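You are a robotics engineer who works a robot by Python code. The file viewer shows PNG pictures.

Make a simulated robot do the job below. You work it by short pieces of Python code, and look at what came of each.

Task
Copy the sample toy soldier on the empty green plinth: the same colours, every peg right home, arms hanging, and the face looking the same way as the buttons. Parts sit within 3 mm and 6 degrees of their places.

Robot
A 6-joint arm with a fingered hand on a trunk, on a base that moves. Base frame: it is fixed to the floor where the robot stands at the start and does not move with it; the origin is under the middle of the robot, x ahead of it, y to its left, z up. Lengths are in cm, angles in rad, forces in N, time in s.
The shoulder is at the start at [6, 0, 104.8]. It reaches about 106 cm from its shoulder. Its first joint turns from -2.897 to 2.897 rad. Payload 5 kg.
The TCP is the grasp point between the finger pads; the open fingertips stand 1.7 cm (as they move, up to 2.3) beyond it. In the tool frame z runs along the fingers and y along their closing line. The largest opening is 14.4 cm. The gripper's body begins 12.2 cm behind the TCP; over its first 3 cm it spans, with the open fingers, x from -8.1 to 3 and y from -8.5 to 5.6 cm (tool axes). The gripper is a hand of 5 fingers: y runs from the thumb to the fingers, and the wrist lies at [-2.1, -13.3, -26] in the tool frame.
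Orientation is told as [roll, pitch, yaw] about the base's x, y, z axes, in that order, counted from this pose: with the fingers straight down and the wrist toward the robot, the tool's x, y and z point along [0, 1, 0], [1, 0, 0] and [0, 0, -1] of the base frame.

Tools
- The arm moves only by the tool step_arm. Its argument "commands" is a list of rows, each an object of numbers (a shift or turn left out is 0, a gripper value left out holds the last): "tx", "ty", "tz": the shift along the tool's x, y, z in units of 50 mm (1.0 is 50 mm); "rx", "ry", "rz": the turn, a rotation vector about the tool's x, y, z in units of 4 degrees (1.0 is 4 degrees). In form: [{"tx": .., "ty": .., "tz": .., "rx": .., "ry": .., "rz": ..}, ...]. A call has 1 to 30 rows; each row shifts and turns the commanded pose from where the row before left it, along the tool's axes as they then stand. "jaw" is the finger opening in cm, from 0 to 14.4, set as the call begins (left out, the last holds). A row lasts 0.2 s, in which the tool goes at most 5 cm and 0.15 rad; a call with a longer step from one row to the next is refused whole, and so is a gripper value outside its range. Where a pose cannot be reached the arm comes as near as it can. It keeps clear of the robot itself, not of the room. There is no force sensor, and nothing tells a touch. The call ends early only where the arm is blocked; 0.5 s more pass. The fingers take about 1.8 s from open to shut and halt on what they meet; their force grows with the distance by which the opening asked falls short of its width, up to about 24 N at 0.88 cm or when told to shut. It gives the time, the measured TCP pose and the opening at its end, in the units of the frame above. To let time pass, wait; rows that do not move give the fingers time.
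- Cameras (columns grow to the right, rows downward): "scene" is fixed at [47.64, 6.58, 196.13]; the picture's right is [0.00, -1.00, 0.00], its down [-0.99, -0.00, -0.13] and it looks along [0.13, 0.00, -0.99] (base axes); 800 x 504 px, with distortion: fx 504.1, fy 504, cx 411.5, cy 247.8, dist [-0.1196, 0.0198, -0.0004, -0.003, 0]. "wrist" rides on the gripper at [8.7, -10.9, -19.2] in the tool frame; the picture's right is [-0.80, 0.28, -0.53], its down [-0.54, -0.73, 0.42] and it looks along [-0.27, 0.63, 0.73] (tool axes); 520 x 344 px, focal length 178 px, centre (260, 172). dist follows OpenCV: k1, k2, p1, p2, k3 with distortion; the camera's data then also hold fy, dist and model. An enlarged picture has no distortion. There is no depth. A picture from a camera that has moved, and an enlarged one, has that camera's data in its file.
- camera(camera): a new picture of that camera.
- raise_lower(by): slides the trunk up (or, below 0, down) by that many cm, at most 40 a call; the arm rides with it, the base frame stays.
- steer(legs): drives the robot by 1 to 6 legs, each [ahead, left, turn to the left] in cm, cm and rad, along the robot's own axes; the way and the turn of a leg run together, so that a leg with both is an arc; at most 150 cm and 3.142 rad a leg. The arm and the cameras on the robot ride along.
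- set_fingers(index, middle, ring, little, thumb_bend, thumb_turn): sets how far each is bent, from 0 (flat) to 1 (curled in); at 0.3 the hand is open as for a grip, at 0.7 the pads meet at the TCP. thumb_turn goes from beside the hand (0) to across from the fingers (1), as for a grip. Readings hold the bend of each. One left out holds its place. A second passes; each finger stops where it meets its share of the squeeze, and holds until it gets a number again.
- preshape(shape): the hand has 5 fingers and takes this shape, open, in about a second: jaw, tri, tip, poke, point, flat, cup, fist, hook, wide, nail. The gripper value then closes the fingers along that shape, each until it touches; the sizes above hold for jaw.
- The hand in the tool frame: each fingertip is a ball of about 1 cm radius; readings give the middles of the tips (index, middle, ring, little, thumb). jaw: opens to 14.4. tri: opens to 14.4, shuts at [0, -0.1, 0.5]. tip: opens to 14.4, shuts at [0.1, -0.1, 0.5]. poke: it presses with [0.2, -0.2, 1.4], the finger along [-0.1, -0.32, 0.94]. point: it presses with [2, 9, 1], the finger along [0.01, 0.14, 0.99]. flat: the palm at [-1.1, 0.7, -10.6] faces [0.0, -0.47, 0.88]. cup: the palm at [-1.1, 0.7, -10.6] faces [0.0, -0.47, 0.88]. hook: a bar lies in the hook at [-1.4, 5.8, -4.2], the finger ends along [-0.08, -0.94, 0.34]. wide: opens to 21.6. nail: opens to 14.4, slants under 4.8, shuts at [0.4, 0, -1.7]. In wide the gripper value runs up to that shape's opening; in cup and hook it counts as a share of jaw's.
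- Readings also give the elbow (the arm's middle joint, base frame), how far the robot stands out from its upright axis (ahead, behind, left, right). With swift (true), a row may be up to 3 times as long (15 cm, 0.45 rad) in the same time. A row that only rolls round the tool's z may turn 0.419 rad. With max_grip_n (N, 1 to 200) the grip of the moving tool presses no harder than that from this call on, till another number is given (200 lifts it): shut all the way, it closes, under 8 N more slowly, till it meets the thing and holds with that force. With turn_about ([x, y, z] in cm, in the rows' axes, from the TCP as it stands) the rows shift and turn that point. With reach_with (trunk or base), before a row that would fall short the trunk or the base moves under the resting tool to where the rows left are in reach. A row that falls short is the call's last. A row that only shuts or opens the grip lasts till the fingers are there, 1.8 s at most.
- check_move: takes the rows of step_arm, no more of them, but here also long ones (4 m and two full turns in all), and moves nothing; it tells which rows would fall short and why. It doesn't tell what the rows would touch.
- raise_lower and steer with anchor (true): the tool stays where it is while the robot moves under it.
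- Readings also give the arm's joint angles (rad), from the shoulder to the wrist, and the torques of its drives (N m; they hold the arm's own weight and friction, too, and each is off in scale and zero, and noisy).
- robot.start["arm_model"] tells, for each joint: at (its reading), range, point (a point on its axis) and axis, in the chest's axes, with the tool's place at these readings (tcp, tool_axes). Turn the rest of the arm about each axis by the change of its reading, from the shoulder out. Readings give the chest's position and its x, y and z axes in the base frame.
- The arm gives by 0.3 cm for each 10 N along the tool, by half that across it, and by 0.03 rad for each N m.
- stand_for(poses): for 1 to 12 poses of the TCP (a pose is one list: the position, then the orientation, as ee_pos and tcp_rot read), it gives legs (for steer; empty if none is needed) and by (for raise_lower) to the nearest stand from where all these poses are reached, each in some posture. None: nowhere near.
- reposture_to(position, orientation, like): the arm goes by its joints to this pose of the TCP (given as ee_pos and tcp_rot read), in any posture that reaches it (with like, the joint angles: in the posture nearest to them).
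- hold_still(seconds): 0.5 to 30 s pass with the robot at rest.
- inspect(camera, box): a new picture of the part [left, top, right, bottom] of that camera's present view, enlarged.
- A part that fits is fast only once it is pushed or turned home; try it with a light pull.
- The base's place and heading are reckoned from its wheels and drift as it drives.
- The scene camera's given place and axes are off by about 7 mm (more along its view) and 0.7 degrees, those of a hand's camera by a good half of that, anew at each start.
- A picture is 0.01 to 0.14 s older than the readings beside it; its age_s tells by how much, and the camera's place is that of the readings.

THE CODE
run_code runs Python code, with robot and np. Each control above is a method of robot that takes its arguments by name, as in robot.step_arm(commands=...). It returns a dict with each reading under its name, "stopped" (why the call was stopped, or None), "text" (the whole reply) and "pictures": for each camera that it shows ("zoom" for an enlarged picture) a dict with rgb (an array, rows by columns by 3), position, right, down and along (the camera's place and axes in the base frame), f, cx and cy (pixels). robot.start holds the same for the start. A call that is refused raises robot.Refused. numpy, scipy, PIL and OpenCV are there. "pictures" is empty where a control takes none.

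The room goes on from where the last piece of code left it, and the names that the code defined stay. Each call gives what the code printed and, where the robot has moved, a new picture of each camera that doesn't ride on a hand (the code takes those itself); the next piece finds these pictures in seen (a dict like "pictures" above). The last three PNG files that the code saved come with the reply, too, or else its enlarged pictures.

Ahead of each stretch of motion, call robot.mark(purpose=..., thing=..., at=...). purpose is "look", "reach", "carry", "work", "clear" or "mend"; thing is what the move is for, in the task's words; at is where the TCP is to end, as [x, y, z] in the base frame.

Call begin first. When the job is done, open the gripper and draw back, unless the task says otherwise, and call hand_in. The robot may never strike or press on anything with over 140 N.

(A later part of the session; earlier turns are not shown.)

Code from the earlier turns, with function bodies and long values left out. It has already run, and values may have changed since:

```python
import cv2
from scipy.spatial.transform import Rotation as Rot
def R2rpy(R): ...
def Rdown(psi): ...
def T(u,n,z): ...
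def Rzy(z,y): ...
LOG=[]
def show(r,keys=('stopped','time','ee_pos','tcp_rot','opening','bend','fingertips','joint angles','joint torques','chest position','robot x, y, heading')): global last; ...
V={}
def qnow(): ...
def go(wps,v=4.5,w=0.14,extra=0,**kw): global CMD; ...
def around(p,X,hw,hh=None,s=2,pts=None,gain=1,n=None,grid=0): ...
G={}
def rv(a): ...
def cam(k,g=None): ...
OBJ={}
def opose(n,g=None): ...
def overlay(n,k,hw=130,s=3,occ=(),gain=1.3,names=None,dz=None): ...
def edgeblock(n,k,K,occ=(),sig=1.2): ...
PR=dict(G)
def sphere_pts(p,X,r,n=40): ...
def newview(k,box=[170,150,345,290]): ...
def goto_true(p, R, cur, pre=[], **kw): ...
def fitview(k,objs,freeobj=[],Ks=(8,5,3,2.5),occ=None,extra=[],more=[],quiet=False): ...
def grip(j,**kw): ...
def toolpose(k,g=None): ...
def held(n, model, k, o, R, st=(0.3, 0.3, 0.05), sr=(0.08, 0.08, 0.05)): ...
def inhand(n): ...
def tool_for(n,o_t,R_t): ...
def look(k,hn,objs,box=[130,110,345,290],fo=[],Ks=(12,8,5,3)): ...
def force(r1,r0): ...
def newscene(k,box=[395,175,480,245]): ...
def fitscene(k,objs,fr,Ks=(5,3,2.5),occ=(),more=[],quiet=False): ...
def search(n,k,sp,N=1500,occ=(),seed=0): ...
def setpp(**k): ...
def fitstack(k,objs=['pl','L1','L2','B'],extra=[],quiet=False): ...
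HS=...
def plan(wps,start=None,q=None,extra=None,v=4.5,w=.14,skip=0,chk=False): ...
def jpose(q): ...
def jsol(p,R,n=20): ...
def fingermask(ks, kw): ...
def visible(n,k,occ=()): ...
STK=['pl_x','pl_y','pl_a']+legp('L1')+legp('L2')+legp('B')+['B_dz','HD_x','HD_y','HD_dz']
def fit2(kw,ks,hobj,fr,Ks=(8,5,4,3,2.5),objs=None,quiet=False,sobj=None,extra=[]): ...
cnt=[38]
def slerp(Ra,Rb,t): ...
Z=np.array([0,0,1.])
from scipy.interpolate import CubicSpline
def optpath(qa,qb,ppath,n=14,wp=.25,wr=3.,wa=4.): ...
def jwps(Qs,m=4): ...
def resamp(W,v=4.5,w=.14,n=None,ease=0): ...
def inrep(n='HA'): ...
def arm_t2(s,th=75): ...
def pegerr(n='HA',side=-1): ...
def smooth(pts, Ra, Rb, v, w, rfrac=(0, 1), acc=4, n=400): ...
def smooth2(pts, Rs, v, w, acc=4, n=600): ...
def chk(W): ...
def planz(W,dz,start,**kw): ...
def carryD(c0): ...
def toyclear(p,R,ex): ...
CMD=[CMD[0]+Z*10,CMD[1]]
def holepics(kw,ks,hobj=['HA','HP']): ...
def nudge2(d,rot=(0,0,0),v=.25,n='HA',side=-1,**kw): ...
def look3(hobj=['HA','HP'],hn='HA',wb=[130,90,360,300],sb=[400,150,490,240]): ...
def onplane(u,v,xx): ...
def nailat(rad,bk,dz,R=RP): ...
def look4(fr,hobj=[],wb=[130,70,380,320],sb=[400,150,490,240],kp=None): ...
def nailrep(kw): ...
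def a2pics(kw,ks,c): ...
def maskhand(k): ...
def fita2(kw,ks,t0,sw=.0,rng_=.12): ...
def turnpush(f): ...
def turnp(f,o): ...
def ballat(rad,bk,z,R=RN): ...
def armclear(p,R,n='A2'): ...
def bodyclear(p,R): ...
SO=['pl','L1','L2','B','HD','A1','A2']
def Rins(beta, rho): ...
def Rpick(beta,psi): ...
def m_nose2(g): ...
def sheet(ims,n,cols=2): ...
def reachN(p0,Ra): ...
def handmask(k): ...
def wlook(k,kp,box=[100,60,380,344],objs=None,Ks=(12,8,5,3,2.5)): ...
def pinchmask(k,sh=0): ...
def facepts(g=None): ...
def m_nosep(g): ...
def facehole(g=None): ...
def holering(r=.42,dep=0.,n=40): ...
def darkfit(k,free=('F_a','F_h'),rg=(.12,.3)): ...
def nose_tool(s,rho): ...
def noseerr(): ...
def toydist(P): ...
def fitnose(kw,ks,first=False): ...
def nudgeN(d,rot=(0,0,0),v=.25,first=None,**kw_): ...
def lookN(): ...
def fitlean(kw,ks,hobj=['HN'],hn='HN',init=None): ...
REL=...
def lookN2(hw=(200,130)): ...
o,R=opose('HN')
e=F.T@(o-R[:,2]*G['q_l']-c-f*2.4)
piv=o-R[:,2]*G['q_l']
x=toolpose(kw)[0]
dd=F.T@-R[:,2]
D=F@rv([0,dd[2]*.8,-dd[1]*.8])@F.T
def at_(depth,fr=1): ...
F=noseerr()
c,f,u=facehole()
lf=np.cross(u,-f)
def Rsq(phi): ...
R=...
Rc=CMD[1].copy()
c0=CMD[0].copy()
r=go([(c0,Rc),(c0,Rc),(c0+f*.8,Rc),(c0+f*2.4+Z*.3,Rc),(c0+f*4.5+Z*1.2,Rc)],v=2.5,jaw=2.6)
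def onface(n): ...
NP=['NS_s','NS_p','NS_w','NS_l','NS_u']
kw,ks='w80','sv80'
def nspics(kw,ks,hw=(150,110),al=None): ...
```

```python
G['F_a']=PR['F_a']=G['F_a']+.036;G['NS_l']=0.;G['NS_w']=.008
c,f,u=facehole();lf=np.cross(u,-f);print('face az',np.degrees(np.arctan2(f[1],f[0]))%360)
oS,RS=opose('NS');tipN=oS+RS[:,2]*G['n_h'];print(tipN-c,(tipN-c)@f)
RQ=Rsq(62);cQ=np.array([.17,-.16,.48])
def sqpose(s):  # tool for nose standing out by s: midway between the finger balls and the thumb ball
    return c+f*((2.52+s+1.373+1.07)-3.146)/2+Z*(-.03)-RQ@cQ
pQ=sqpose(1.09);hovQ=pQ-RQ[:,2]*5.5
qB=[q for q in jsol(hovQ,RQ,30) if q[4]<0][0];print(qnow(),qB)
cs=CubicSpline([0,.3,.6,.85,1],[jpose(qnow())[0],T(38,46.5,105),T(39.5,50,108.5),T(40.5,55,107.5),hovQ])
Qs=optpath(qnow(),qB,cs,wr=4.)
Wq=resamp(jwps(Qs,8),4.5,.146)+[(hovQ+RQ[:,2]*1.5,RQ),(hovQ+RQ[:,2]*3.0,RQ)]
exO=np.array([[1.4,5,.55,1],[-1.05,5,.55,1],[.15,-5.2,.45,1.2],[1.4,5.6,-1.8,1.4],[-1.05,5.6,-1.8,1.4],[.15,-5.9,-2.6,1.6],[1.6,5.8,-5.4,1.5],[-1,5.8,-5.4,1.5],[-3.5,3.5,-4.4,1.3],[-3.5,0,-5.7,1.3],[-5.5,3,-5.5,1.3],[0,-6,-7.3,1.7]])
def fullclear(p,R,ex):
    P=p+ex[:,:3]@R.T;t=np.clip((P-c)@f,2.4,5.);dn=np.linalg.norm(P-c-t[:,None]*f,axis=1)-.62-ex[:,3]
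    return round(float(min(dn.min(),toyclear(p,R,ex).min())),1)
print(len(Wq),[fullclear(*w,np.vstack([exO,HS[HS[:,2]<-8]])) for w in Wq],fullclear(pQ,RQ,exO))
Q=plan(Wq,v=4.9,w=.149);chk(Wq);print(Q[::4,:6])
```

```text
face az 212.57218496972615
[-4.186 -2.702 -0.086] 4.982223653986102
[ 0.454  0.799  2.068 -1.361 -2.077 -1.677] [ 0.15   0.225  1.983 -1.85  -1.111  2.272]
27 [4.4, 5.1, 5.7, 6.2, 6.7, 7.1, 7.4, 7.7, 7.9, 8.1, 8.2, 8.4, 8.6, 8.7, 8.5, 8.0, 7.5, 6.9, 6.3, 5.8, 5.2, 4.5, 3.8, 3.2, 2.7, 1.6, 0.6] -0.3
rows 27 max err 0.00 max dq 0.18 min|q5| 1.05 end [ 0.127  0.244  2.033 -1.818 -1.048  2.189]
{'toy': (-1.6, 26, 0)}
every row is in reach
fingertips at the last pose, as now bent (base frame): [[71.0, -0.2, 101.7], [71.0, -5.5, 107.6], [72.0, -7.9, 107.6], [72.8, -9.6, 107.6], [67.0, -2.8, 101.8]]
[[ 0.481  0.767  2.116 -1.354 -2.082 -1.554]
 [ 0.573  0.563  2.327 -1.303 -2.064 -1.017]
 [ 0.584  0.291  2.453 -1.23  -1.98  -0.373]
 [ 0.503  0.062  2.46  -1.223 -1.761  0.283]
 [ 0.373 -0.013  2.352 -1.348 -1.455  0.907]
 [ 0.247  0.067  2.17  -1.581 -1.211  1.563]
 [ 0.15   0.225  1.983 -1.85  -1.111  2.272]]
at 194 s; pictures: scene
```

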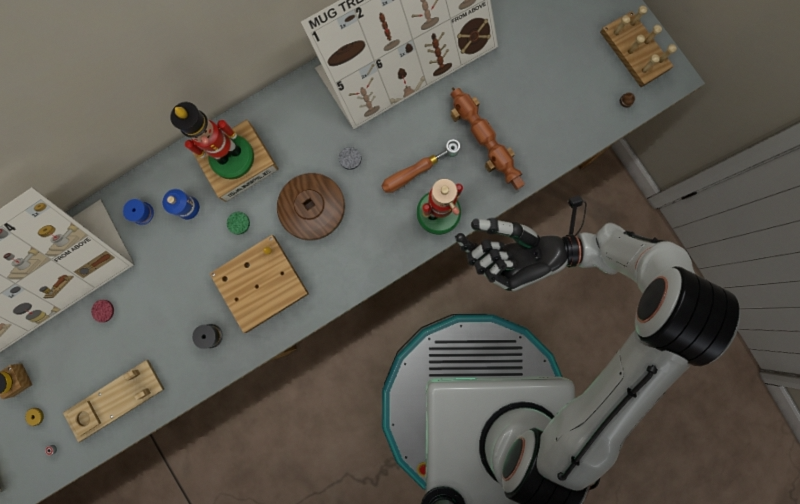

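```python
robot.mark(purpose='reach',thing='the nose and the back of the head, to squeeze the nose home',at=[float(v) for v in pQ])
r=robot.preshape(shape='tri');show(r,keys=('time','opening'))
r=go(Wq,v=4.9,w=.149,jaw=8.3,max_grip_n=8);print(r['fingertips'])
def trimask(k):
    x,R=toolpose(k);p=cam(k);ft=np.array(V[k]['read']['fingertips']);t=ft[4]+[.15,-.1,0]
    Q=np.vstack([sphere_pts(p,x+R@np.array(c_),r_) for c_,r_ in((t,1.2),(t+[0,-.8,-2.9],1.65),(t+[0,-1.2,-7.5],1.9))])
    V[k]['fm']=[(cv2.convexHull(Q.astype(np.float32))[:,0],1e3)]
def lookS(lean=False,wb=[110,90,370,344]):
    i=cnt[0];cnt[0]+=1;kw,ks=f'w{i}',f'sv{i}';newview(kw,wb);newscene(ks,[400,160,490,245]);trimask(kw);return kw,ks
kw,ks=lookS()
fitview(kw,SO+['NS'],Ks=(16,12,8,5,3),occ=SO+['NS']);x,R=toolpose(kw);print('tool',x,R2rpy(R),'err to plan',R.T@(pQ-RQ[:,2]*2.5-x))
nspics(kw,ks,(400,170))
```

```text
time 194.9
opening 13.91
stopped None
time 200.7
ee_pos [69.2, -1.46, 102.11]
tcp_rot [0.49, -0.001, 0.569]
opening 8.32
joint angles [0.126, 0.237, 0.0, 2.046, -1.813, -1.044, 2.185]
joint torques [-0.2, -24.12, 1.27, -14.83, 2.02, -0.23, -0.11]
cmd [ 69.311  -1.708 102.249] meas-cmd [-0.111  0.248 -0.139] [ 0.001 -0.     0.   ] chest z 114.57
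[[1.19, 5.11, 0.42], [-1.15, 5.1, 0.49], [-3.45, -1.0, -7.8], [-5.14, -1.2, -8.89], [0.03, -5.36, 0.34]]
[(('pl', 'w81'), 72, 0.18), (('L1', 'w81'), 17, 0.1), (('B', 'w81'), 92, 0.6), (('HD', 'w81'), 225, 0.23), (('A1', 'w81'), 145, 0.75), (('A2', 'w81'), 48, 1.12), (('NS', 'w81'), 123, 0.62)]
{'w81_t0': (0.018, 0.006), 'w81_t1': (0.062, 0.006), 'w81_t2': (-0.067, 0.015), 'w81_r0': (0.002, 0.0), 'w81_r1': (0.002, 0.0), 'w81_r2': (-0.0, 0.001)}
tool [ 69.241  -1.449 102.093] [0.493 0.002 0.568] err to plan [-0.152 -0.08  -0.258]
at 201 s; pictures: scene, p22_n.png
```

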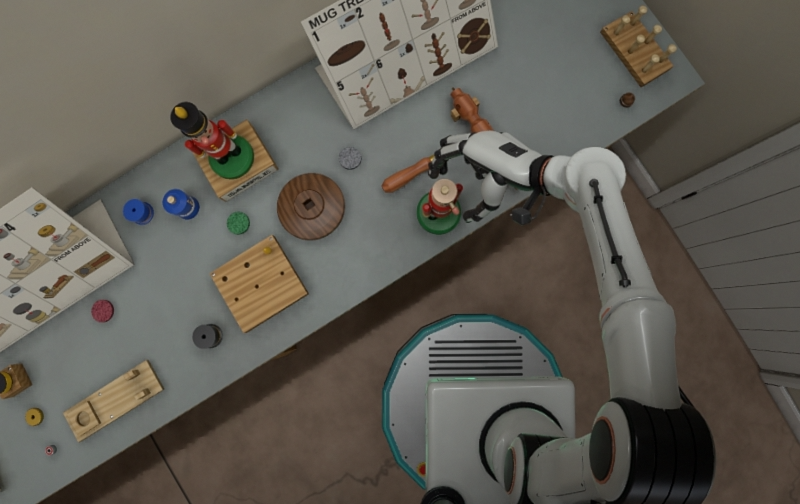

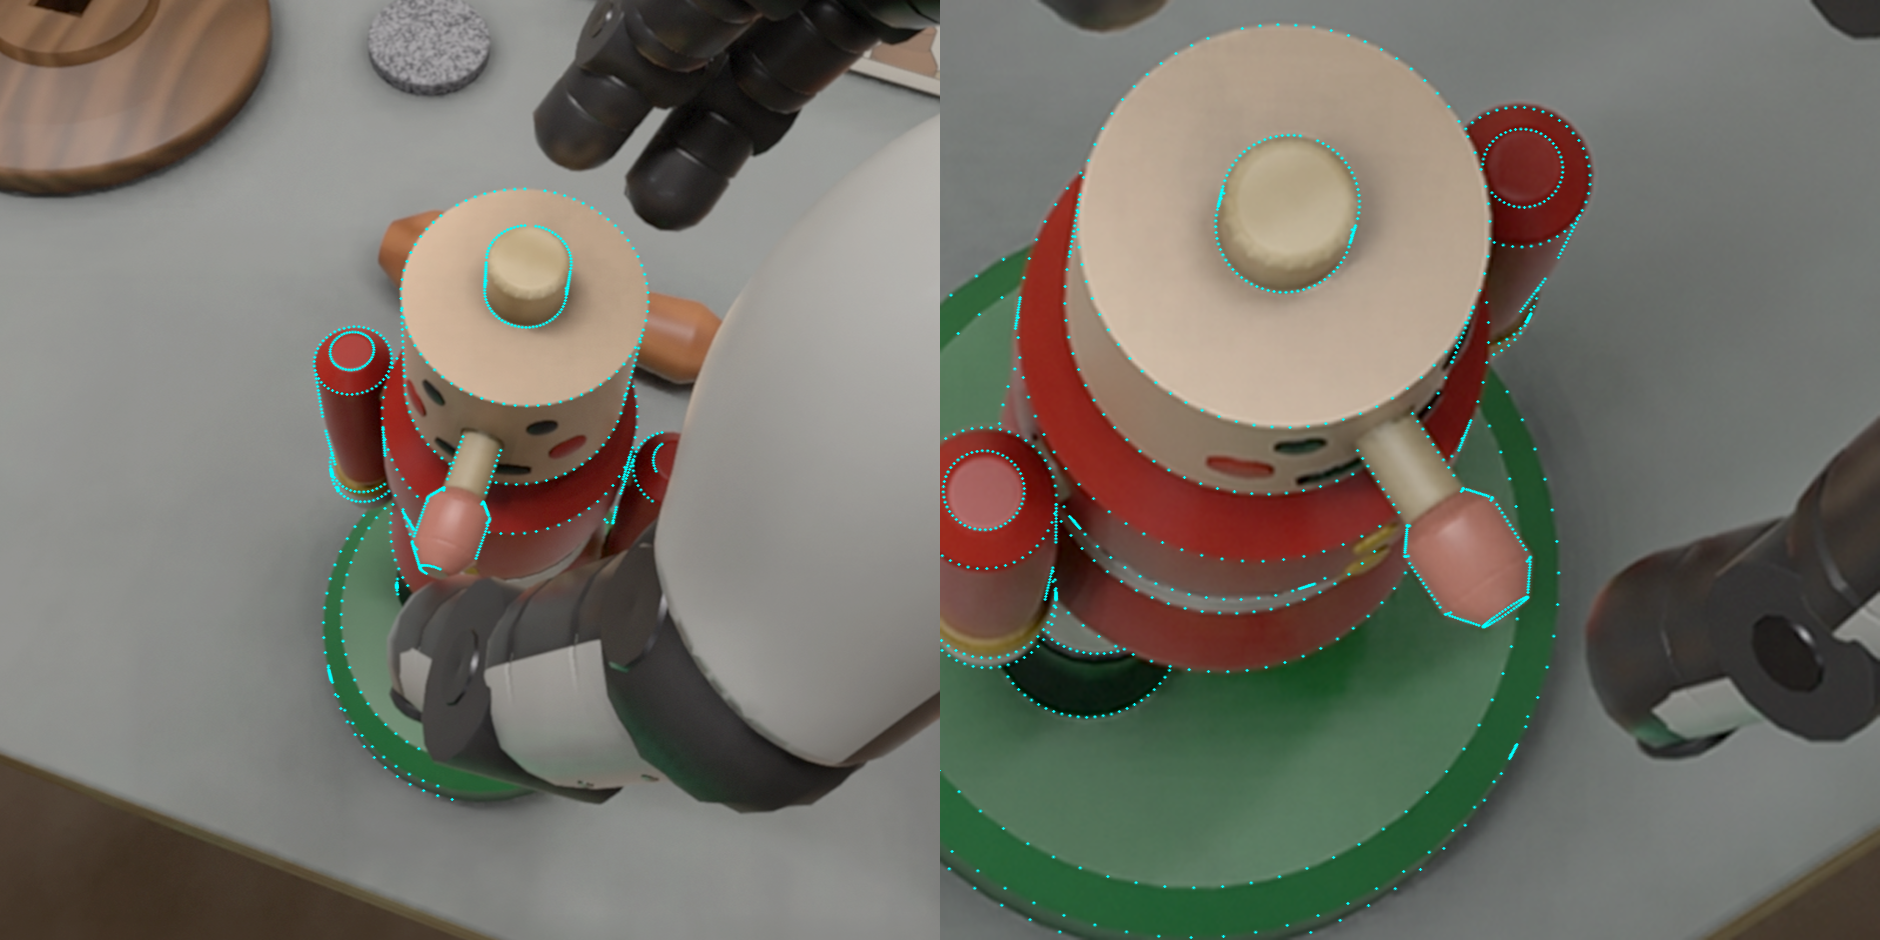

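```python
import inspect as _i
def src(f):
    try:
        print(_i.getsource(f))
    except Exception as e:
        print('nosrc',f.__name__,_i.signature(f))
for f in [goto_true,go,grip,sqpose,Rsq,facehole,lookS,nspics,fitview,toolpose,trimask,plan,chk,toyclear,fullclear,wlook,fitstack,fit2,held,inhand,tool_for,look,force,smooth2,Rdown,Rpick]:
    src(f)
print(NP, cnt)
```

```text
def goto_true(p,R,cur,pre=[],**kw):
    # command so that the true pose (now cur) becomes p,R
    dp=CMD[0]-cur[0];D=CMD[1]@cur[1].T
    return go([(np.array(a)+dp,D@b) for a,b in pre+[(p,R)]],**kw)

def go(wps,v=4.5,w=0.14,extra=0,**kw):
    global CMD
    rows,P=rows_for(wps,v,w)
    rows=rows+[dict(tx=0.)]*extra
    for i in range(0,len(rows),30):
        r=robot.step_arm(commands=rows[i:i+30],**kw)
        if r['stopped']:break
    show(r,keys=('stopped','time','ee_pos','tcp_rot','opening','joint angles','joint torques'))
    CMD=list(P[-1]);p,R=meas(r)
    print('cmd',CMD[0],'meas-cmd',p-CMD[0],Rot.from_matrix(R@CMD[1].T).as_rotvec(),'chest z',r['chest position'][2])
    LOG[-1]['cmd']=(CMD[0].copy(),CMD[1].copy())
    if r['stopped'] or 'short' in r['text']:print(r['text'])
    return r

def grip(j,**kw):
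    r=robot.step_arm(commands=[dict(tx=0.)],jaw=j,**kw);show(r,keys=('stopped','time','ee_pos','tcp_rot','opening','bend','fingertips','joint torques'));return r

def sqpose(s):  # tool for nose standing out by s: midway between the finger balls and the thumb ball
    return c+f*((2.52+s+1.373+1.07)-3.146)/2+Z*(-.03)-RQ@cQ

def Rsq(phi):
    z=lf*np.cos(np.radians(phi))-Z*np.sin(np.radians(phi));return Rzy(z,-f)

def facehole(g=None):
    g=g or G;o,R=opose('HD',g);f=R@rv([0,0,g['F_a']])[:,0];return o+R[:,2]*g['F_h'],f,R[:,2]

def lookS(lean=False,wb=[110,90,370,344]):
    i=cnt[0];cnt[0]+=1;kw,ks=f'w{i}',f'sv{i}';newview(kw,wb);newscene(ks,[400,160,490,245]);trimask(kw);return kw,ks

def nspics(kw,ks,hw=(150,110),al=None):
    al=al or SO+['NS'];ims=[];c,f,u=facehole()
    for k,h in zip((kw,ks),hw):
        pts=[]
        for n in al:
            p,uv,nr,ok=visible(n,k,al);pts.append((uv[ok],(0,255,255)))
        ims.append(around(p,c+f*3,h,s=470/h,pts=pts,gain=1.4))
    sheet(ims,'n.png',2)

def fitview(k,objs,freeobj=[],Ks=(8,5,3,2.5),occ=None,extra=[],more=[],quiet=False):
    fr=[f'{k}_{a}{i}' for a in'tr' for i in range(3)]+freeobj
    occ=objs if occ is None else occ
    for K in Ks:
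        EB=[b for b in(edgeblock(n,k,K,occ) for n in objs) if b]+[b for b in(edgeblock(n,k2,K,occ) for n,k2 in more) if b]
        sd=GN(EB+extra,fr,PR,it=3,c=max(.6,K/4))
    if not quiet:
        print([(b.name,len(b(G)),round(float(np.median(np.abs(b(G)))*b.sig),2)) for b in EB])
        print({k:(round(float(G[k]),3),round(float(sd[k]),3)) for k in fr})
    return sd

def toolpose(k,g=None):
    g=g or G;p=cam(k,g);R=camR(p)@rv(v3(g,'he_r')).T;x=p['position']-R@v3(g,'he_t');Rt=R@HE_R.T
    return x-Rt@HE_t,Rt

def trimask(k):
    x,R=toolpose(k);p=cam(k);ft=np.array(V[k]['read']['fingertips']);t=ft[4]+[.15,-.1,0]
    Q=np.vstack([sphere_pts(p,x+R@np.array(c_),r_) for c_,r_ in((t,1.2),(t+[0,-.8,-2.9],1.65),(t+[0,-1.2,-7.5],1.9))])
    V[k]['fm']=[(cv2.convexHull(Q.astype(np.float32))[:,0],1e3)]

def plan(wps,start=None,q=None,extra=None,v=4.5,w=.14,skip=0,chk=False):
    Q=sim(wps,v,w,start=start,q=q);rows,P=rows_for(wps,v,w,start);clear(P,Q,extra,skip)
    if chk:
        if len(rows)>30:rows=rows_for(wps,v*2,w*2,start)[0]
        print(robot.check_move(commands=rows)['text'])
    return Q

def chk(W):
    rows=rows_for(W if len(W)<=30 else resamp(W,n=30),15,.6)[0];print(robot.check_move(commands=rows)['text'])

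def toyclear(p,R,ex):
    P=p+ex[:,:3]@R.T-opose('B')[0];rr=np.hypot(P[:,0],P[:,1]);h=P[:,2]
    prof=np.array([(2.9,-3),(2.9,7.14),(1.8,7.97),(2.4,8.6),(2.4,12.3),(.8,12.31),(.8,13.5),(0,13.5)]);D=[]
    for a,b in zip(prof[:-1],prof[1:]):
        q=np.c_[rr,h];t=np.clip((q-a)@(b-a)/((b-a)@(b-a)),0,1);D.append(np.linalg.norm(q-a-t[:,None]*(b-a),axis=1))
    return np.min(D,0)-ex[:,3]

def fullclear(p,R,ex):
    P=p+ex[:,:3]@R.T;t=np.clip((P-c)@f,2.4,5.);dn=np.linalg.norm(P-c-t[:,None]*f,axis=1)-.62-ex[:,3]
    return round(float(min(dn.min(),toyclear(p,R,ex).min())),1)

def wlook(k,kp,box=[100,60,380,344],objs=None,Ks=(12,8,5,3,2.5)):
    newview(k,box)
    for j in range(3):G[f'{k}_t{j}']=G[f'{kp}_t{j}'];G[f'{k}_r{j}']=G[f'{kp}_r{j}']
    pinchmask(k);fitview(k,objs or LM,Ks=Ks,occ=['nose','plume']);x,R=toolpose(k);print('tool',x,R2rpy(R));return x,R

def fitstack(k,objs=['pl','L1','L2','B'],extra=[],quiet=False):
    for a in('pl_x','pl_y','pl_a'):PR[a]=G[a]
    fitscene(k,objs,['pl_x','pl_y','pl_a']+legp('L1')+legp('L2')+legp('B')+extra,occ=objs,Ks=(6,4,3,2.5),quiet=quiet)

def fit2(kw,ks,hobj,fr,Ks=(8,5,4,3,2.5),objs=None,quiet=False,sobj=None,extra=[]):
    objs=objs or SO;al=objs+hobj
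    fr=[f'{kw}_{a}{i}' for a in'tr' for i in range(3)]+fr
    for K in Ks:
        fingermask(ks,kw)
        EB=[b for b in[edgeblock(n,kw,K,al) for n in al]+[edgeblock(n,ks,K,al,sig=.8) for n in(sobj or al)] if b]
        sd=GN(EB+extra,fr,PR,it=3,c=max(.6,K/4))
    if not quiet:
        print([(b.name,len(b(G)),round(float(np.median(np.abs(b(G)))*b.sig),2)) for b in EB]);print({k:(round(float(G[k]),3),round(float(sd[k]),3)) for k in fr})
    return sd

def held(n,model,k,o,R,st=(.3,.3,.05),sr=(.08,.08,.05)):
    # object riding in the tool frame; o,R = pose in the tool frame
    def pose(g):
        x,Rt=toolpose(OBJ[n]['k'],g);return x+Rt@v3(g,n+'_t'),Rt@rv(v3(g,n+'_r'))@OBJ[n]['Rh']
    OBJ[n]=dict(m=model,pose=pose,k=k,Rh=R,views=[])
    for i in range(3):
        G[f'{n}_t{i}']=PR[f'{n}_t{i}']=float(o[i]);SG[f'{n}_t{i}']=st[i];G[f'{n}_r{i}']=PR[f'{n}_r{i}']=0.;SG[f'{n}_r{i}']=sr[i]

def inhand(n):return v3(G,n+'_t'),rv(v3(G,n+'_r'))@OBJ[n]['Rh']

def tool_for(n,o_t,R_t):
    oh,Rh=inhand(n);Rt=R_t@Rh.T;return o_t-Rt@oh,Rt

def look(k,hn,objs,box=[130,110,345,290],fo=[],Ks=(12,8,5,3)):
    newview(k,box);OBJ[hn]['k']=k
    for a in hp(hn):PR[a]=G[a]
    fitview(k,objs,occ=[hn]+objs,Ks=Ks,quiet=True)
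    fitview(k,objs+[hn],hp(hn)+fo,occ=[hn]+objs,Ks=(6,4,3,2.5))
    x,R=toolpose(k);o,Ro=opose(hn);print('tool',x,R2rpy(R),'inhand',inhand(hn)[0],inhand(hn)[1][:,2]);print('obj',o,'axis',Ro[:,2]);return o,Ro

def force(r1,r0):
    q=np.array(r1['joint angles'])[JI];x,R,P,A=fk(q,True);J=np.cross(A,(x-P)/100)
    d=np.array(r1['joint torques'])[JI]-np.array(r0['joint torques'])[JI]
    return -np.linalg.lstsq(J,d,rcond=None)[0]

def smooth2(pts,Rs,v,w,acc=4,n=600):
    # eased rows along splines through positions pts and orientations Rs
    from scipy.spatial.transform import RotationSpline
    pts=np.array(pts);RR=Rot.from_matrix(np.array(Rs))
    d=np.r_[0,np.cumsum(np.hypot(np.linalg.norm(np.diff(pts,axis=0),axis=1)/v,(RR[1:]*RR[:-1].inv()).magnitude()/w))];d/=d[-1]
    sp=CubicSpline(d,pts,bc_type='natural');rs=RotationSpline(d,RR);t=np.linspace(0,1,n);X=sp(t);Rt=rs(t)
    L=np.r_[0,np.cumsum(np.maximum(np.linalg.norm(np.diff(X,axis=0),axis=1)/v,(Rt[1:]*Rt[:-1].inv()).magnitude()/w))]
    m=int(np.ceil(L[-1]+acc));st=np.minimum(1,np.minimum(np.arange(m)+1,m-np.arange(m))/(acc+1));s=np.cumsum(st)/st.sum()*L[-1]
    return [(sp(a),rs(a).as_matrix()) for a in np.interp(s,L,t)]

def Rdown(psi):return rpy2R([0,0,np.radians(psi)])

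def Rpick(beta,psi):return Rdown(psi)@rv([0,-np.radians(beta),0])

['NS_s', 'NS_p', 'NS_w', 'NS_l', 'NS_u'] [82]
at 201 s; pictures: none, as the robot has not moved
```

```python
c,f,u=facehole();print(c,f,u,sqpose(1.09),pQ,sqpose(0))
print({k:{a:(b if not callable(b) else b.__name__) for a,b in OBJ[k].items()} for k in ('hat','plume','HD')})
print({k:round(float(v),3) for k,v in G.items() if k.startswith(('hat','plume','t_','f_','HD','F_','h_','n_','q_'))})
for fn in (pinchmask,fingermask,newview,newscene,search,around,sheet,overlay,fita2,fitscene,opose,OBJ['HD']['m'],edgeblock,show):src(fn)
```

```text
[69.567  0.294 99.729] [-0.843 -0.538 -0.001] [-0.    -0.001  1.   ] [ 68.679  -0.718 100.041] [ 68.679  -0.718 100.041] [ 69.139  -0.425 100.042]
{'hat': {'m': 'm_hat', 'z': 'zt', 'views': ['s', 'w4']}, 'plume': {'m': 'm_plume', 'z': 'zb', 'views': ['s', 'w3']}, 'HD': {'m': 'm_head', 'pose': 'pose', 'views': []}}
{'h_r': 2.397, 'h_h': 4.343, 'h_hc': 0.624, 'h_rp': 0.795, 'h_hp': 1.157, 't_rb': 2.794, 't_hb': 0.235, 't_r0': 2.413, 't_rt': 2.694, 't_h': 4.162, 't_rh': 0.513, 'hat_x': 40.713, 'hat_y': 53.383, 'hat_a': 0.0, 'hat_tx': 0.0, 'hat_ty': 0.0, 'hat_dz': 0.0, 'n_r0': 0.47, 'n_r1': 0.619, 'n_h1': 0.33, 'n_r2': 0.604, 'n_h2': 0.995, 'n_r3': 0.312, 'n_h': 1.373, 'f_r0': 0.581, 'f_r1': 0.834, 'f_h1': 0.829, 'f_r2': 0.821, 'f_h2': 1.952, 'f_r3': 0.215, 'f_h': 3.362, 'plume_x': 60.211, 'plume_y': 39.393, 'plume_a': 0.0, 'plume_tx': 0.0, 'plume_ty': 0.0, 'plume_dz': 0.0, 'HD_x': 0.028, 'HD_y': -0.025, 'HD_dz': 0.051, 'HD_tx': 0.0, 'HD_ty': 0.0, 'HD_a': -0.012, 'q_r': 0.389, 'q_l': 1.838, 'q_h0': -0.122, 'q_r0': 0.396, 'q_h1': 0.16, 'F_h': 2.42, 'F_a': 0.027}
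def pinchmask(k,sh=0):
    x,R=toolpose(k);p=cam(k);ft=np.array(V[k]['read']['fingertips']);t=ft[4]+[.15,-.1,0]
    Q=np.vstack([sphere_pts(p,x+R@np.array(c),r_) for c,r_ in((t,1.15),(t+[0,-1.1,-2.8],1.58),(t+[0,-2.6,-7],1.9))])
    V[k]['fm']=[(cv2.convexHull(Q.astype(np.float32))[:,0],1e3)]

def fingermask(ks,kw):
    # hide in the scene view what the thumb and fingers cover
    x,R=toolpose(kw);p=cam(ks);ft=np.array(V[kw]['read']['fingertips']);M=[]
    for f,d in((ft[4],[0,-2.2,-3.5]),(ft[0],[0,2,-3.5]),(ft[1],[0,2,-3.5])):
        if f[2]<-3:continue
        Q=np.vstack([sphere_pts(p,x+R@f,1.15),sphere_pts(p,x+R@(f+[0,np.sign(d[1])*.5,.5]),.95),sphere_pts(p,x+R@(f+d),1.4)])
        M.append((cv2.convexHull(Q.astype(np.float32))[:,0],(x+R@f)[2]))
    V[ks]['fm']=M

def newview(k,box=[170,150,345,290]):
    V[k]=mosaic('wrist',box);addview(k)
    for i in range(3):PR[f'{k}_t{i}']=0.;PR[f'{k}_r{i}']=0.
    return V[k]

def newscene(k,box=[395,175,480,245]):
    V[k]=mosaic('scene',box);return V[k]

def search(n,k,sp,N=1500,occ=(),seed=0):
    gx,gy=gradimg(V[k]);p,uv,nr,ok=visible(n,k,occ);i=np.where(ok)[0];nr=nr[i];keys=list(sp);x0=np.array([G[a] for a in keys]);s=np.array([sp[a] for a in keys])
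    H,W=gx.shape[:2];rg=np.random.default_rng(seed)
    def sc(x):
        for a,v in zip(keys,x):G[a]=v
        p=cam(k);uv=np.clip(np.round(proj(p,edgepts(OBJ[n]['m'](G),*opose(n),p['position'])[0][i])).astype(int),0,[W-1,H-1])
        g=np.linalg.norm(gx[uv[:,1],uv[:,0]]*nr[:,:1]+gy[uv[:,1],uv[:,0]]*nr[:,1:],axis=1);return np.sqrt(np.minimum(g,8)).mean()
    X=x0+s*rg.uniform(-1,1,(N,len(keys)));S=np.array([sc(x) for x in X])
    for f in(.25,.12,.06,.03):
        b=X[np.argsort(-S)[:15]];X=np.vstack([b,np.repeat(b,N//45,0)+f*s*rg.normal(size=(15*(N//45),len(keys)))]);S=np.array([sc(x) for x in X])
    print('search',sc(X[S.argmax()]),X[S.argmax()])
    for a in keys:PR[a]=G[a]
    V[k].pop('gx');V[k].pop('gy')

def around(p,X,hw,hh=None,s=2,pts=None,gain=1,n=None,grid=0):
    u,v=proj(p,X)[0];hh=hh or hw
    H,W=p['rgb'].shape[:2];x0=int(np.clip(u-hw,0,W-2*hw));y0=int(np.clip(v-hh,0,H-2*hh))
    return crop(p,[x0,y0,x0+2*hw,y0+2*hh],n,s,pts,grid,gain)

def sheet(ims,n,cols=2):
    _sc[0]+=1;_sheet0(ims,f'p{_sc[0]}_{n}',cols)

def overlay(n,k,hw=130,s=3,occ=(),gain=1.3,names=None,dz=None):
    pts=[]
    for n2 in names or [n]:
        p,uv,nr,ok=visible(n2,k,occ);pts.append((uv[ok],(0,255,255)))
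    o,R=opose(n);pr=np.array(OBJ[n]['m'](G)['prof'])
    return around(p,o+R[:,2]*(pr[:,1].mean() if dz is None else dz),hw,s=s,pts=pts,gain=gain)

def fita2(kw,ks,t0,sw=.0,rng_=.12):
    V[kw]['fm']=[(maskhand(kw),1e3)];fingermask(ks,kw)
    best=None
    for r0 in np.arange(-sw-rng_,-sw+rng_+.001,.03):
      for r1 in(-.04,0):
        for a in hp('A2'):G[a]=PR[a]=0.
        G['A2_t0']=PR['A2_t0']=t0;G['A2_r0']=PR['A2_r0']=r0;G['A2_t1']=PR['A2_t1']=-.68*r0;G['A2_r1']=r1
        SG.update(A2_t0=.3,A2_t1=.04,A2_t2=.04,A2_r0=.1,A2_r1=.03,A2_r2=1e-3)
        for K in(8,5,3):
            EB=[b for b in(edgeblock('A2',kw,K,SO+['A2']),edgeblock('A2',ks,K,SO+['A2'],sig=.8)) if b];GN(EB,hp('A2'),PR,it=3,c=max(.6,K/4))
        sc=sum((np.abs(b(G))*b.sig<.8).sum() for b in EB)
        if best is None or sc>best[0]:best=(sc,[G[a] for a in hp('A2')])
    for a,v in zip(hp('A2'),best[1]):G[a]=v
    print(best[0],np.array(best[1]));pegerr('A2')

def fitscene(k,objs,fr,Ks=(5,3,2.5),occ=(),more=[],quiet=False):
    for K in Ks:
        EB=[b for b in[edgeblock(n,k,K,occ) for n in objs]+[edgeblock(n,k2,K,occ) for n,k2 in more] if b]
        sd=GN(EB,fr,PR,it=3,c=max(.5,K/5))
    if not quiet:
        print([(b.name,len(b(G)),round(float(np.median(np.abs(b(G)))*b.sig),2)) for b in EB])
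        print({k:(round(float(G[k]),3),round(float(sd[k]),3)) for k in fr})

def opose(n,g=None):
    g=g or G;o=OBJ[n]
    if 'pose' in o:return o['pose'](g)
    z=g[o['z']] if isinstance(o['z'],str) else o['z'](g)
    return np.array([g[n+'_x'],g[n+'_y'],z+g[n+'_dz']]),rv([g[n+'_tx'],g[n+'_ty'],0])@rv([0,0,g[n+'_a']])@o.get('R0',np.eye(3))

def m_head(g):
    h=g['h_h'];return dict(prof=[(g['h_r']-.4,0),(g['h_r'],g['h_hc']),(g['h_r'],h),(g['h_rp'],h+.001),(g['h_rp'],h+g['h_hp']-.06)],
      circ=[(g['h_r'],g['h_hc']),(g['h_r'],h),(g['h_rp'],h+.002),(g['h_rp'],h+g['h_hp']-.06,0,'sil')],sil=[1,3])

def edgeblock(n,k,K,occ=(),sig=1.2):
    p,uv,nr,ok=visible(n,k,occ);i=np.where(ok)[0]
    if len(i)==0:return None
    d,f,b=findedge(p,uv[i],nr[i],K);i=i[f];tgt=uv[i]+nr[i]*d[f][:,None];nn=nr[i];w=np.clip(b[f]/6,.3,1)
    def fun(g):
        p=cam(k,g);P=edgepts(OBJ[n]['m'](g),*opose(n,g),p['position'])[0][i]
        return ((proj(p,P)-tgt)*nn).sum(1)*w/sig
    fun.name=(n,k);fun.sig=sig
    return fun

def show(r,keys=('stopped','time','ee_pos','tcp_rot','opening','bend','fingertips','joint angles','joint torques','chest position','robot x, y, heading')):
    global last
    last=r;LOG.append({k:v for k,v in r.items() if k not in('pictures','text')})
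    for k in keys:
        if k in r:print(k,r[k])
at 201 s; pictures: none, as the robot has not moved
```

```python
robot.mark(purpose='reach',thing='nose',at=[round(float(x),1) for x in pQ])
r=goto_true(pQ,RQ,toolpose('w81'),v=.8)
kw,ks=lookS()
for j in range(3):G[f'{kw}_t{j}']=G[f'w81_t{j}'];G[f'{kw}_r{j}']=G[f'w81_r{j}']
trimask(kw)
fitview(kw,SO+['NS'],Ks=(8,5,3,2.5));x,R=toolpose(kw);print(x,R2rpy(R),x-pQ)
ft=np.array(V[kw]['read']['fingertips'])+[.15,-.15,0]
for nm,t in zip(('idx','mid','thumb'),ft[[0,1,4]]):
    P=x+R@t-c;print(nm,P@f,P@lf,P[2])
nspics(kw,ks,(220,110))
```

```text
stopped None
time 202.0
ee_pos [68.61, -0.9, 100.23]
tcp_rot [0.489, 0.001, 0.568]
opening 8.32
joint angles [0.112, 0.257, 0.0, 2.075, -1.784, -1.002, 2.121]
joint torques [-0.86, -23.52, 1.73, -14.5, 1.92, -0.3, -0.12]
cmd [ 68.75   -0.977 100.197] meas-cmd [-0.14   0.077  0.033] [ 0.002  0.005 -0.002] chest z 114.57
[(('pl', 'w82'), 64, 0.13), (('L1', 'w82'), 16, 0.07), (('B', 'w82'), 82, 0.59), (('HD', 'w82'), 222, 0.28), (('A1', 'w82'), 133, 0.59), (('A2', 'w82'), 5, 1.47), (('NS', 'w82'), 141, 0.51)]
{'w82_t0': (0.037, 0.005), 'w82_t1': (0.031, 0.005), 'w82_t2': (-0.071, 0.014), 'w82_r0': (0.001, 0.0), 'w82_r1': (0.002, 0.0), 'w82_r2': (-0.004, 0.001)}
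[ 68.794  -0.754 100.24 ] [ 0.491 -0.     0.565] [ 0.114 -0.036  0.198]
idx -3.749742590363074 0.894457220129574 0.7721139312854461
mid -3.730984591067071 -1.1375780793821828 -0.3921701326257505
thumb 6.7246399226027895 -0.12676013402210473 0.2950368538850938
at 202 s; pictures: scene, p23_n.png
```

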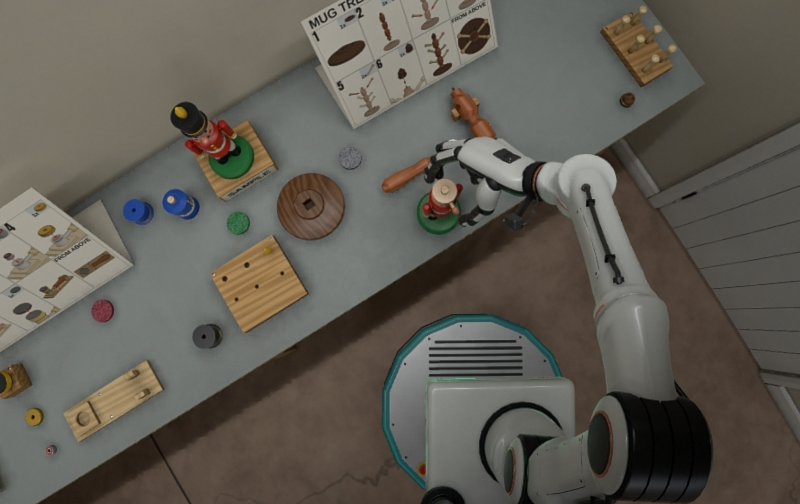

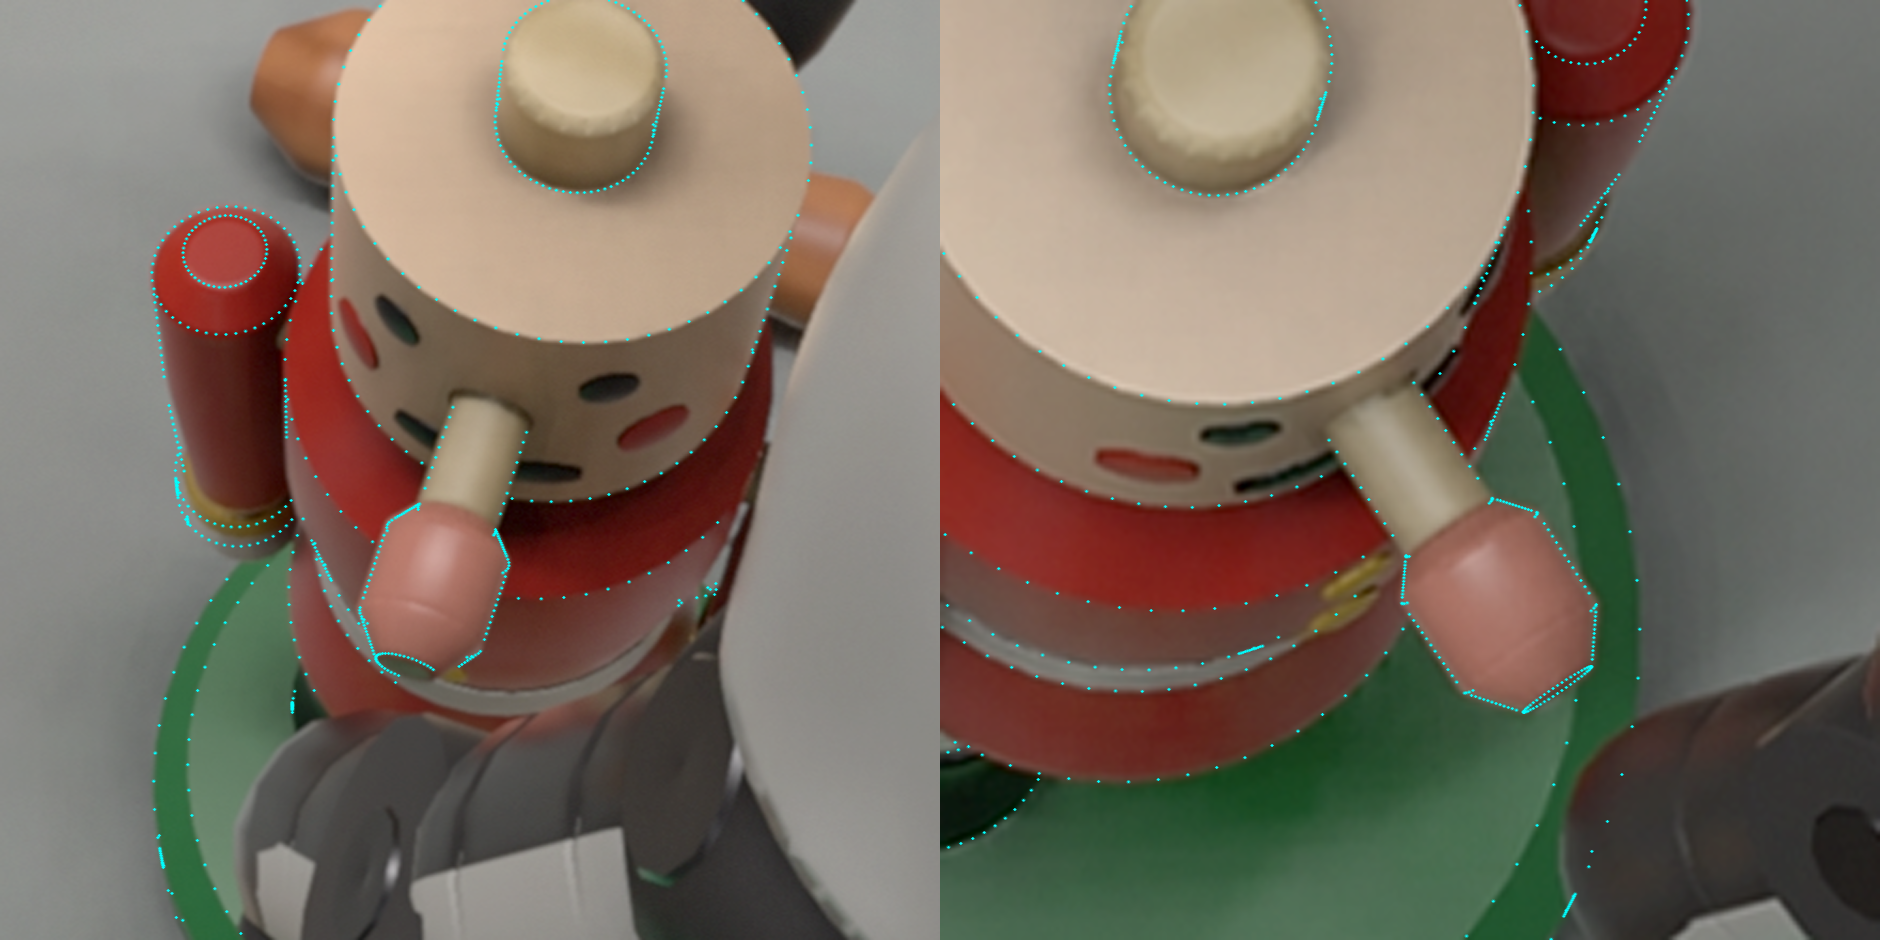

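```python
seen_=set()
for L in LOG:
    if 'fingertips' in L and 'opening' in L:
        o_=round(L['opening'],1)
        if 4.2<o_<9.5 and o_ not in seen_:
            seen_.add(o_);ft_=np.array(L['fingertips']);print(L['time'],L['opening'],ft_[0],ft_[1],ft_[4])
print(V[kw]['read']['fingertips'])
im=V[kw]['rgb'];print(im.shape)
from PIL import Image
Image.fromarray(im).resize((im.shape[1]*900//im.shape[0],900)).save('w82.png')
im=V[ks]['rgb'];Image.fromarray(im).resize((im.shape[1]*900//im.shape[0],900)).save('s82.png')
```

```text
4.7 6.02 [1.3  3.99 0.5 ] [-1.33  3.88  0.55] [ 0.09 -4.05  0.35]
6.9 5.49 [1.25 3.66 0.59] [-1.32  3.74  0.65] [-0.07 -3.9   0.44]
9.5 5.12 [1.22 3.46 0.59] [-1.26  3.5   0.63] [-0.03 -3.53  0.39]
29.0 4.62 [1.25 3.3  0.56] [-1.36  3.31  0.49] [ 0.06 -3.52  0.37]
43.9 8.54 [1.26 5.28 0.61] [-1.28  5.21  0.6 ] [ 0.   -5.33  0.38]
47.4 4.84 [1.3  3.24 0.55] [-1.22  3.21  0.6 ] [-0.06 -3.79  0.41]
50.7 4.74 [1.19 3.34 0.58] [-1.22  3.21  0.6 ] [-0.06 -3.79  0.41]
55.6 6.53 [1.19 4.33 0.61] [-1.15  4.3   0.62] [-0.04 -4.34  0.37]
66.7 7.17 [1.25 4.6  0.54] [-1.14  4.58  0.59] [-0.07 -4.68  0.53]
200.7 8.32 [1.19 5.11 0.42] [-1.15  5.1   0.49] [ 0.03 -5.36  0.34]
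[[1.19, 5.11, 0.42], [-1.15, 5.1, 0.49], [-3.45, -1.0, -7.8], [-5.14, -1.2, -8.89], [0.03, -5.36, 0.34]]
(2064, 3120, 3)
at 202 s; pictures: w82.png, s82.png
```

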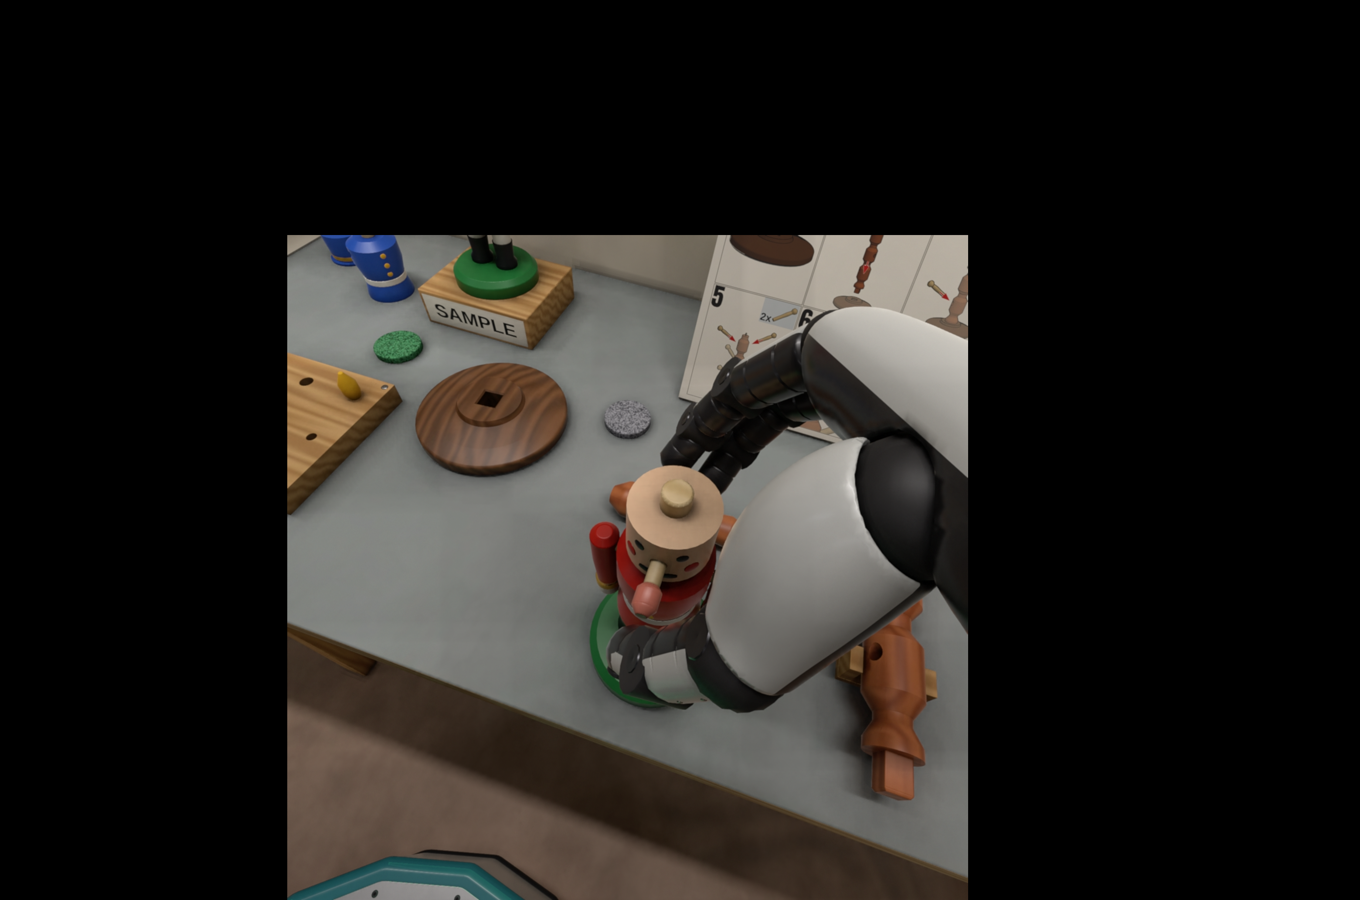

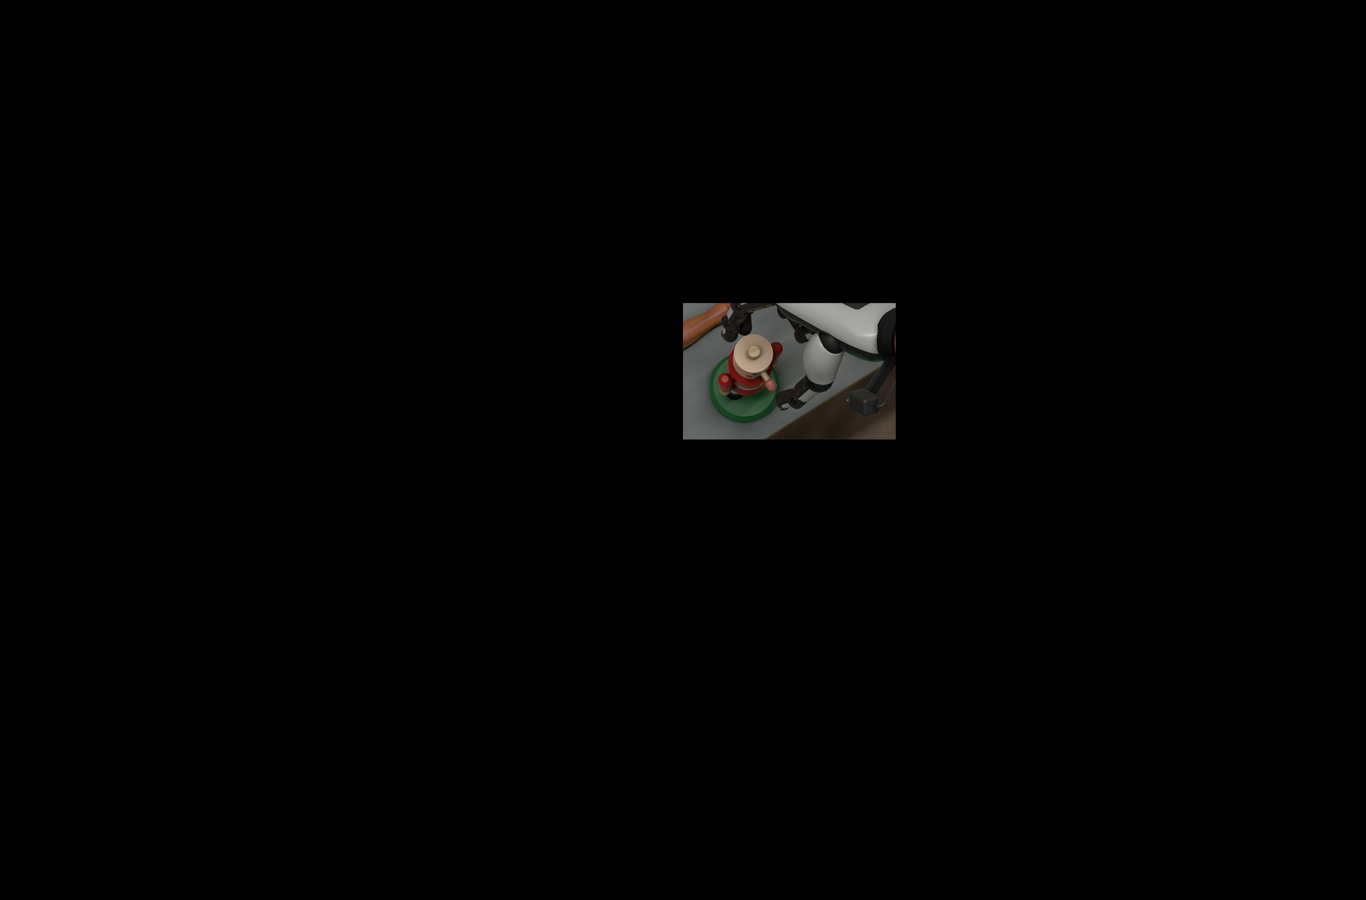

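```python
robot.mark(purpose='work',thing='nose',at=[round(float(x),1) for x in sqpose(0)])
r=goto_true(pQ-Z*.06+lf*.04-f*.05,RQ,toolpose(kw),v=.8,extra=1,jaw=7.25,max_grip_n=8)
def sqlook():
    global kw,ks
    kp=kw;kw,ks=lookS()
    for j in range(3):G[f'{kw}_t{j}']=G[f'{kp}_t{j}'];G[f'{kw}_r{j}']=G[f'{kp}_r{j}']
    trimask(kw);fingermask(ks,kw)
    fitview(kw,SO+['NS'],Ks=(8,5,3,2.5),quiet=True);x,R=toolpose(kw);print('tool',x,R2rpy(R),x-pQ)
    ft=np.array(V[kw]['read']['fingertips'])+[.15,-.15,0];print(V[kw]['read']['opening'],V[kw]['read']['fingertips'])
    for nm,t in zip(('idx','mid','thumb'),ft[[0,1,4]]):
        P=x+R@t-c;print(nm,np.round([P@f,P@lf,P[2]],2))
sqlook();nspics(kw,ks,(220,160))
```

```text
stopped None
time 202.8
ee_pos [68.51, -0.81, 99.9]
tcp_rot [0.483, 0.0, 0.571]
opening 7.18
joint angles [0.108, 0.257, 0.0, 2.082, -1.784, -0.993, 2.108]
joint torques [-0.07, -22.82, 0.78, -13.57, 1.92, -0.51, -0.13]
cmd [68.656 -0.881 99.939] meas-cmd [-0.146  0.071 -0.039] [-0.001  0.002 -0.003] chest z 114.57
tool [68.631 -0.657 99.954] [0.485 0.002 0.57 ] [-0.048  0.062 -0.088]
7.18 [[1.26, 4.56, 0.49], [-1.21, 4.57, 0.56], [-3.52, -0.94, -7.93], [-5.14, -1.2, -8.89], [0.0, -4.73, 0.38]]
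idx [-3.11  1.19  0.44]
mid [-3.12 -0.97 -0.77]
thumb [ 6.18  0.   -0.03]
at 203 s; pictures: scene, p24_n.png
```

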